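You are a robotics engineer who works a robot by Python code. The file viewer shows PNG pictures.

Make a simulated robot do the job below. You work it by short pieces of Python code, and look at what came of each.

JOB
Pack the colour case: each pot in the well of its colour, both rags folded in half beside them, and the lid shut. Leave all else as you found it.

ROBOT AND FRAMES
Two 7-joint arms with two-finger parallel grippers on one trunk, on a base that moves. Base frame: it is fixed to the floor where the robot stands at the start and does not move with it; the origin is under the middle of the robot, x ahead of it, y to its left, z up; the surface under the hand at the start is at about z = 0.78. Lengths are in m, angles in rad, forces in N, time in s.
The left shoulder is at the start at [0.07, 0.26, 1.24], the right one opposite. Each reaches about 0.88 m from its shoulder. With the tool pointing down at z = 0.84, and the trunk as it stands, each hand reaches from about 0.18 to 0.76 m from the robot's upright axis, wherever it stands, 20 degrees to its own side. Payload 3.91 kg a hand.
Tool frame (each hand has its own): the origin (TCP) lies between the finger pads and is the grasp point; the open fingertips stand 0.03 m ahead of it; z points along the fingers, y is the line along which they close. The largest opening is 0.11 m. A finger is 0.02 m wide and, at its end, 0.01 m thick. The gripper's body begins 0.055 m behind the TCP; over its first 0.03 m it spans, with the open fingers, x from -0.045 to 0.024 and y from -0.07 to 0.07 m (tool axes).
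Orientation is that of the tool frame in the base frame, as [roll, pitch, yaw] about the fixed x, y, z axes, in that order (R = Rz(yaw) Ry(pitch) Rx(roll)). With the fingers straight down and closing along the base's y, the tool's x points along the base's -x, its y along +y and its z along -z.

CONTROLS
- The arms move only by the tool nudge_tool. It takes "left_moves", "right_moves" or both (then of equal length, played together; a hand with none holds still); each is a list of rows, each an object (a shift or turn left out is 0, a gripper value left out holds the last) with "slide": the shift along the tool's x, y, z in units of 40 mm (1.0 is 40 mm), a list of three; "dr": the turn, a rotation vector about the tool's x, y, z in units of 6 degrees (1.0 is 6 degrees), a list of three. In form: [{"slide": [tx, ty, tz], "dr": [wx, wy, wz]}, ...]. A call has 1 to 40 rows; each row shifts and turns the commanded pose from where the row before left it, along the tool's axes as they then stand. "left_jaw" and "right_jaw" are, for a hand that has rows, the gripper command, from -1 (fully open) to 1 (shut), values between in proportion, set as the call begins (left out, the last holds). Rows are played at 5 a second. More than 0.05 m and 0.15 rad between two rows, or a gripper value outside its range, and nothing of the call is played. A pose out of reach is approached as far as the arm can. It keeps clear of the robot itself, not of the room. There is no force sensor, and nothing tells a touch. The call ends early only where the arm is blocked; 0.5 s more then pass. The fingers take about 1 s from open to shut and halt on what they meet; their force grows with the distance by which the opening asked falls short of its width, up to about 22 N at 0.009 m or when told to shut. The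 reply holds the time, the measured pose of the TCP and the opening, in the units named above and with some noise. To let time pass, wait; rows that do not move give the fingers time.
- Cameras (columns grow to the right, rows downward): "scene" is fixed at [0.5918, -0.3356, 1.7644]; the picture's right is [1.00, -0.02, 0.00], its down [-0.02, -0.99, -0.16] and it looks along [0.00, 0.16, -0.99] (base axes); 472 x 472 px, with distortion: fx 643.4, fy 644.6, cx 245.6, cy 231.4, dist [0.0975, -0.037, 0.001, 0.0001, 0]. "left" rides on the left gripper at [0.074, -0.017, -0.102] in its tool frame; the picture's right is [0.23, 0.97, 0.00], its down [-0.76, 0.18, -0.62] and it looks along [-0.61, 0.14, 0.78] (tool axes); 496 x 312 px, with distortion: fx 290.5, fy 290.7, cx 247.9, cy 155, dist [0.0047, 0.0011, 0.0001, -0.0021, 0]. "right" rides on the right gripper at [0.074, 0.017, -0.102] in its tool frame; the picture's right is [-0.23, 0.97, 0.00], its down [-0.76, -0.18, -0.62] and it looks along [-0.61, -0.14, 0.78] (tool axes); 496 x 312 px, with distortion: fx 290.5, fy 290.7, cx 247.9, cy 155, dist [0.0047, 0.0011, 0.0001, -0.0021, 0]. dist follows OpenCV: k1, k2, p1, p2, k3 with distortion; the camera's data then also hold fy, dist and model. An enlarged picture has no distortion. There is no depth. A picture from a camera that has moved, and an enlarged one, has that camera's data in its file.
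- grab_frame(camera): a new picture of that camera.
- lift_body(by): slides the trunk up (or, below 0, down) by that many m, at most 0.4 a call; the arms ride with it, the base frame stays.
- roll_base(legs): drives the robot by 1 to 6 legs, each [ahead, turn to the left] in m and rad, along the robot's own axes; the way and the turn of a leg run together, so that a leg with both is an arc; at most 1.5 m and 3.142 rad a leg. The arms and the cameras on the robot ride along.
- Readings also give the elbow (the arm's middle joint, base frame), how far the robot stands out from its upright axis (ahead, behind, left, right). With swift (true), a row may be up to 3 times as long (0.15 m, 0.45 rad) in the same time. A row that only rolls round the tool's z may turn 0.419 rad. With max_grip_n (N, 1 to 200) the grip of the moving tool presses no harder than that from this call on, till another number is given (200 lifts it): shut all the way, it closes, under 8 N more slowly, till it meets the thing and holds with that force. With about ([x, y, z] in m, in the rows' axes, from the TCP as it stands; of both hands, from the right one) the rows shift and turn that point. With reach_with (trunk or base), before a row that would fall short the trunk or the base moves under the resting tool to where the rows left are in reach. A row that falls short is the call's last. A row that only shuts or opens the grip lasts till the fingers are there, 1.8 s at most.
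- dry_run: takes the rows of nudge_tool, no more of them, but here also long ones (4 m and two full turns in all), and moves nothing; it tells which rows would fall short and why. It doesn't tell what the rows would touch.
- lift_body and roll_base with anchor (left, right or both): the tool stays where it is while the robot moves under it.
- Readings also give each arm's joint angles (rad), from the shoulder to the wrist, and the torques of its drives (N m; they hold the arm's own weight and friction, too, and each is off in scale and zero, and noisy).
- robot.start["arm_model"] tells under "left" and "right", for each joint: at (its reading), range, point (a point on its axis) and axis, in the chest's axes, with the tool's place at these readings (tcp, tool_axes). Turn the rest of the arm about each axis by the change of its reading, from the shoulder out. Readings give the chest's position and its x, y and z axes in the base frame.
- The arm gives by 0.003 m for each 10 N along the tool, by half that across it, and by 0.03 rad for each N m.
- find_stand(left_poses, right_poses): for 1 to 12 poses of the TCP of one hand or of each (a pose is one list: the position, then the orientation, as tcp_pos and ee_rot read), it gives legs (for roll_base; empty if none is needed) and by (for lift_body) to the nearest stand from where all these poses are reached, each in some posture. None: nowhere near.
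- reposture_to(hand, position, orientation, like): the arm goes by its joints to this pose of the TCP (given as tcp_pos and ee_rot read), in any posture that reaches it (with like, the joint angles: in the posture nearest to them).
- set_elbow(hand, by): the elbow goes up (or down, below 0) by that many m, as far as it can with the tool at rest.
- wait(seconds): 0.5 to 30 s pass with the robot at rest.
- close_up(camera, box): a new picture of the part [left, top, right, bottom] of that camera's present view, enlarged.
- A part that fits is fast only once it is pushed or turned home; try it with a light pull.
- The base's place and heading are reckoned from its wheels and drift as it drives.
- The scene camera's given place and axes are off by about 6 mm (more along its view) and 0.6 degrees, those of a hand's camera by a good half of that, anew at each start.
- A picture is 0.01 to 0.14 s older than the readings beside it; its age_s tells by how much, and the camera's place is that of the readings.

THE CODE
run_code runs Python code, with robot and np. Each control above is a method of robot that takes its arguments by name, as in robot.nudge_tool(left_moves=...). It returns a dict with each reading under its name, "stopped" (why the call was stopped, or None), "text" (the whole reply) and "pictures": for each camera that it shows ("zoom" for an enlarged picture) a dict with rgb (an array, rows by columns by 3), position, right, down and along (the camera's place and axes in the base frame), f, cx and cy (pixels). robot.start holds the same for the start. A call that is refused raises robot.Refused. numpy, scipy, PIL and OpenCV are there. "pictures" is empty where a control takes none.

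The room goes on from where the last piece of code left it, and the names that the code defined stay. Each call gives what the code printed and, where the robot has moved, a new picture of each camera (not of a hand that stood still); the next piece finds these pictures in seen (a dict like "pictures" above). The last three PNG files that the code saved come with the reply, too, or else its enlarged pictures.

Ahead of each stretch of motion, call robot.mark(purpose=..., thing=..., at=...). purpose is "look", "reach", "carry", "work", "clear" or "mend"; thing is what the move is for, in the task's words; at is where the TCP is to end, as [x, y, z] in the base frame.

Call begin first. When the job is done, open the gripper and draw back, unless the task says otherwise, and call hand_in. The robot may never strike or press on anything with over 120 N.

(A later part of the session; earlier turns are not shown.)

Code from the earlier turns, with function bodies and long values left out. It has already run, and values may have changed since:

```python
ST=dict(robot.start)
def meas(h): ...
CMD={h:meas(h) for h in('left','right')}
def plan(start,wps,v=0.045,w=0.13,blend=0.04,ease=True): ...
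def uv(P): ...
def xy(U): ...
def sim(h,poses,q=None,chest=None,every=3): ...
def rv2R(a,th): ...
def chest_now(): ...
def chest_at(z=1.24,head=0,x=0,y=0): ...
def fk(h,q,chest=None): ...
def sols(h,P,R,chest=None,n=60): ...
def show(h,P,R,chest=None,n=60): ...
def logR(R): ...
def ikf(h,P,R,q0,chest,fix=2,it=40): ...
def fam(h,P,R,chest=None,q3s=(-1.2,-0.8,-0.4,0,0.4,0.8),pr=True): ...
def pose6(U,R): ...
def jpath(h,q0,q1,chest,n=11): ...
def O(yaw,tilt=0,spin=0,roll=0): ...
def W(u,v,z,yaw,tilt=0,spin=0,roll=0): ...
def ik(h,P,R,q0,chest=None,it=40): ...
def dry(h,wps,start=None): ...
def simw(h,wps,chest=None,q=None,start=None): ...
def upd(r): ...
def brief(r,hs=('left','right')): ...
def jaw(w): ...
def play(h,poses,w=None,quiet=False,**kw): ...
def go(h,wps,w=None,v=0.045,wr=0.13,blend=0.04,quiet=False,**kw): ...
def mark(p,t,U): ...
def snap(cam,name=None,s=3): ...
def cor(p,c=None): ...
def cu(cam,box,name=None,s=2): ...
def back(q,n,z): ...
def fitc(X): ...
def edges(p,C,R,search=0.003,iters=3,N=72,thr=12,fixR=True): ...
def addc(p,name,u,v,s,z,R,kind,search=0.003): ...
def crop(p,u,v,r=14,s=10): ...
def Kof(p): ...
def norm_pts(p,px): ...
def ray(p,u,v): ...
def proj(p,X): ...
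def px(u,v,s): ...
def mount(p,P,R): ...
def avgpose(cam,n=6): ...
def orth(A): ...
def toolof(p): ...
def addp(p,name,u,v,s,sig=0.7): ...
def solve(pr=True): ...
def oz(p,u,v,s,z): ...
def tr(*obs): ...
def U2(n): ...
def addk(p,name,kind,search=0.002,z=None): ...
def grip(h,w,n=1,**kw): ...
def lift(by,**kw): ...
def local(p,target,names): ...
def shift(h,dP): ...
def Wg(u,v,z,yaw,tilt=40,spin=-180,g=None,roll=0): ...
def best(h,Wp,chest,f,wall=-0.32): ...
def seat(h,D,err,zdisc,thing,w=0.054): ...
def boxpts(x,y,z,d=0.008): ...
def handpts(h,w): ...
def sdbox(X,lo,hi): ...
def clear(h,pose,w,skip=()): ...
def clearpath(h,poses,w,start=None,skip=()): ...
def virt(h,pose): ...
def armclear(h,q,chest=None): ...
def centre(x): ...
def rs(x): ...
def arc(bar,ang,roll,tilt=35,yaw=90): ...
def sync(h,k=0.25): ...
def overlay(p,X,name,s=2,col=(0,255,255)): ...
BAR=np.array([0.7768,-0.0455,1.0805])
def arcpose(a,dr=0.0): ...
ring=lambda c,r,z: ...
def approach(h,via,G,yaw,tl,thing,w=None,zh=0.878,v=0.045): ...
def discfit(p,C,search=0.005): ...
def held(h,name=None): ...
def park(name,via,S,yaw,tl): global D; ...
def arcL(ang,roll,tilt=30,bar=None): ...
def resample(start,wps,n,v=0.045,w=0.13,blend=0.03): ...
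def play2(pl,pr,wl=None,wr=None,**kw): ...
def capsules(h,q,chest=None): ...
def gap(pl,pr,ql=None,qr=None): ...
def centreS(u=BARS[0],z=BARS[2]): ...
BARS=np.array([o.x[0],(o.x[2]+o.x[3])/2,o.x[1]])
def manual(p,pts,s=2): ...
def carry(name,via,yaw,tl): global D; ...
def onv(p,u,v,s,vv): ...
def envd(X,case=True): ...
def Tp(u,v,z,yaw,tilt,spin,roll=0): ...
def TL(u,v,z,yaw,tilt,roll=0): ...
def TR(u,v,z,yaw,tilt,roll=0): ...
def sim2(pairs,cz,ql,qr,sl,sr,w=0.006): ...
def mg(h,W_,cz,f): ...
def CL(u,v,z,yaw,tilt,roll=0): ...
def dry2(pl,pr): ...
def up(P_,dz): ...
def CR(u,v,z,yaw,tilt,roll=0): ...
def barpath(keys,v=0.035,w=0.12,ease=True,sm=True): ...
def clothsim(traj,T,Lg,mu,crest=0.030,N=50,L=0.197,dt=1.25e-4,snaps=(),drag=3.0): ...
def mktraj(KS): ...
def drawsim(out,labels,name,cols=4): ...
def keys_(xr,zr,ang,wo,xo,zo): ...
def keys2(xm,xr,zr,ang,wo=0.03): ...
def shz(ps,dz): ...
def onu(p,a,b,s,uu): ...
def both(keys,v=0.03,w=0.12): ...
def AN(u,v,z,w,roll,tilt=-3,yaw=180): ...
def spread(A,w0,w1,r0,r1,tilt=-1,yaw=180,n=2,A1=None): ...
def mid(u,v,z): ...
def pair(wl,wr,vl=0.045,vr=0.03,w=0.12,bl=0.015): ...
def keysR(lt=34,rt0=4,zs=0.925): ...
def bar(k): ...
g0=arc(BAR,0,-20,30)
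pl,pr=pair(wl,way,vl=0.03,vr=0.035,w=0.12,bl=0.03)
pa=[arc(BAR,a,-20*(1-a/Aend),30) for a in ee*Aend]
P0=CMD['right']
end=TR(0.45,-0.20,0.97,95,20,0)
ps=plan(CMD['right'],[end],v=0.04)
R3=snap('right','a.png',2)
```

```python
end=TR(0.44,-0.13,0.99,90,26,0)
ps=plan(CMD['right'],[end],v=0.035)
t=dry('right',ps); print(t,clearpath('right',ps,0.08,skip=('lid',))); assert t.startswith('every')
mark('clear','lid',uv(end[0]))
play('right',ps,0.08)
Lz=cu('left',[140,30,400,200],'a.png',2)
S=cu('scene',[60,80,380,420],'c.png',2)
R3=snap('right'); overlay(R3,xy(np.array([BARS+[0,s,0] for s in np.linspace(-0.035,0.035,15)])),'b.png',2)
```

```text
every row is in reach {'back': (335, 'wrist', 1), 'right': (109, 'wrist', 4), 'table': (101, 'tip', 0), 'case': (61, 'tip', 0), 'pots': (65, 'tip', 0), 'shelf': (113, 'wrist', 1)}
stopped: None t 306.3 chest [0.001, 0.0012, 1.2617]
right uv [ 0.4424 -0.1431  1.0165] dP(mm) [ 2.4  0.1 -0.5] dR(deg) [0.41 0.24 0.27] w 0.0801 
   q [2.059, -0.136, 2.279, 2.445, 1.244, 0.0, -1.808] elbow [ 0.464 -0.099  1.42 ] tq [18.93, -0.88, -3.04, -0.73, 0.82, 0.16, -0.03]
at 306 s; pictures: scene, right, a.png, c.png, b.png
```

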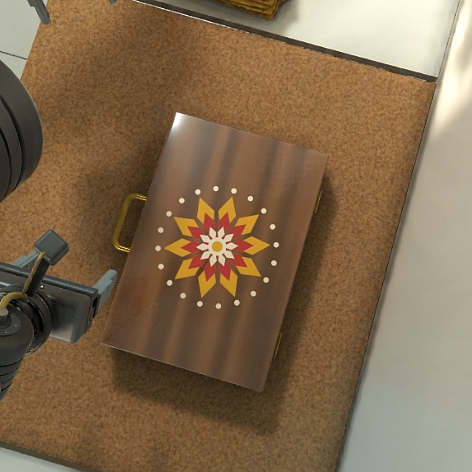

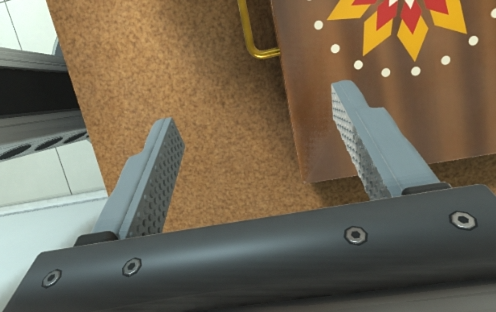

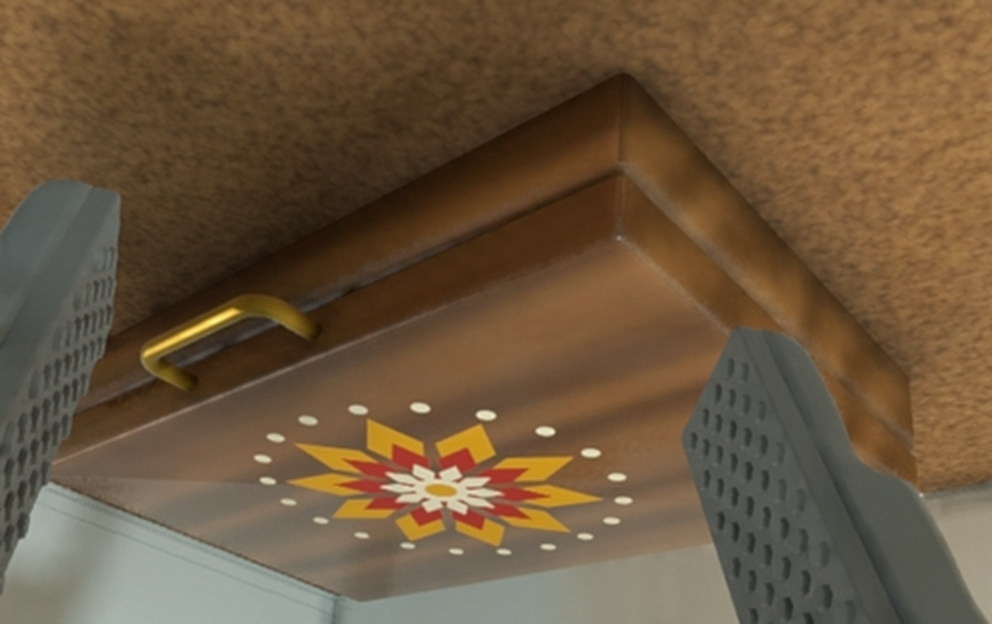

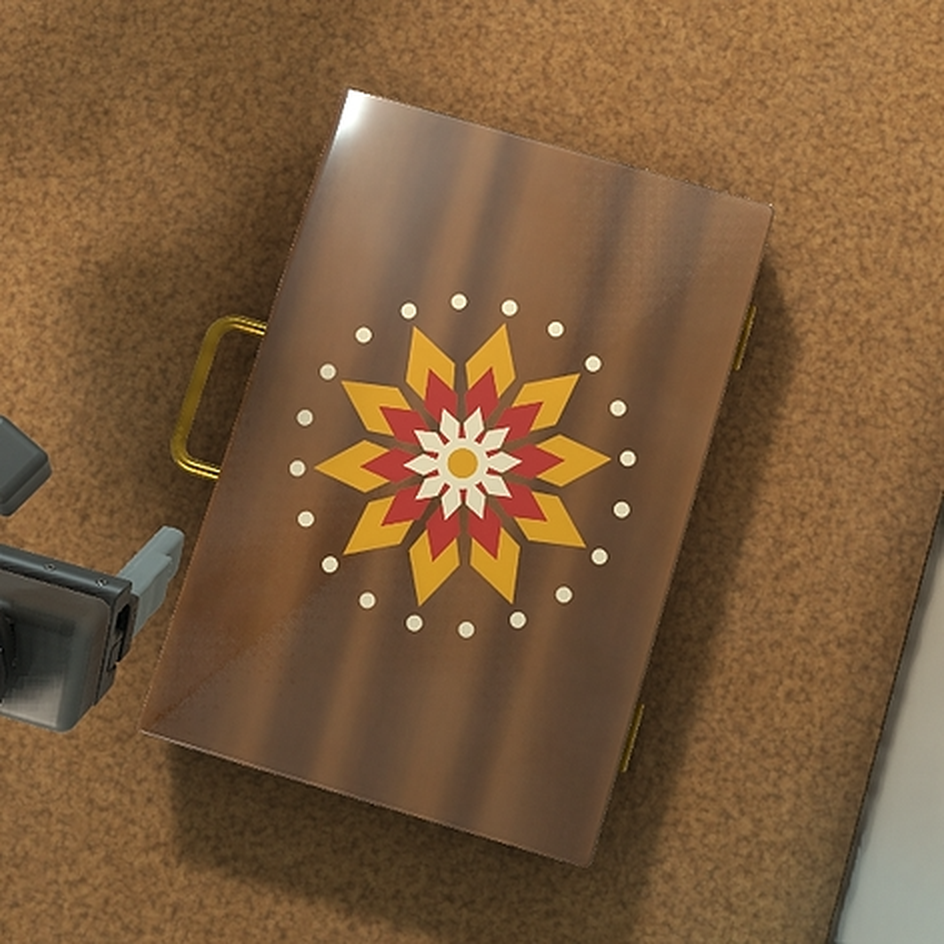

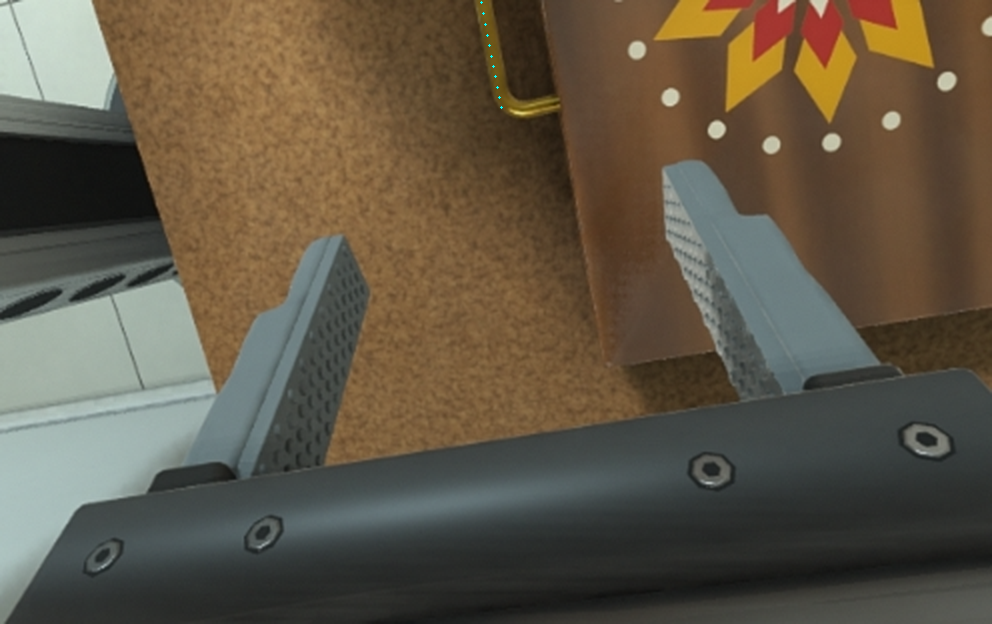

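Request:
hand_in()

```text
Handed in.
```

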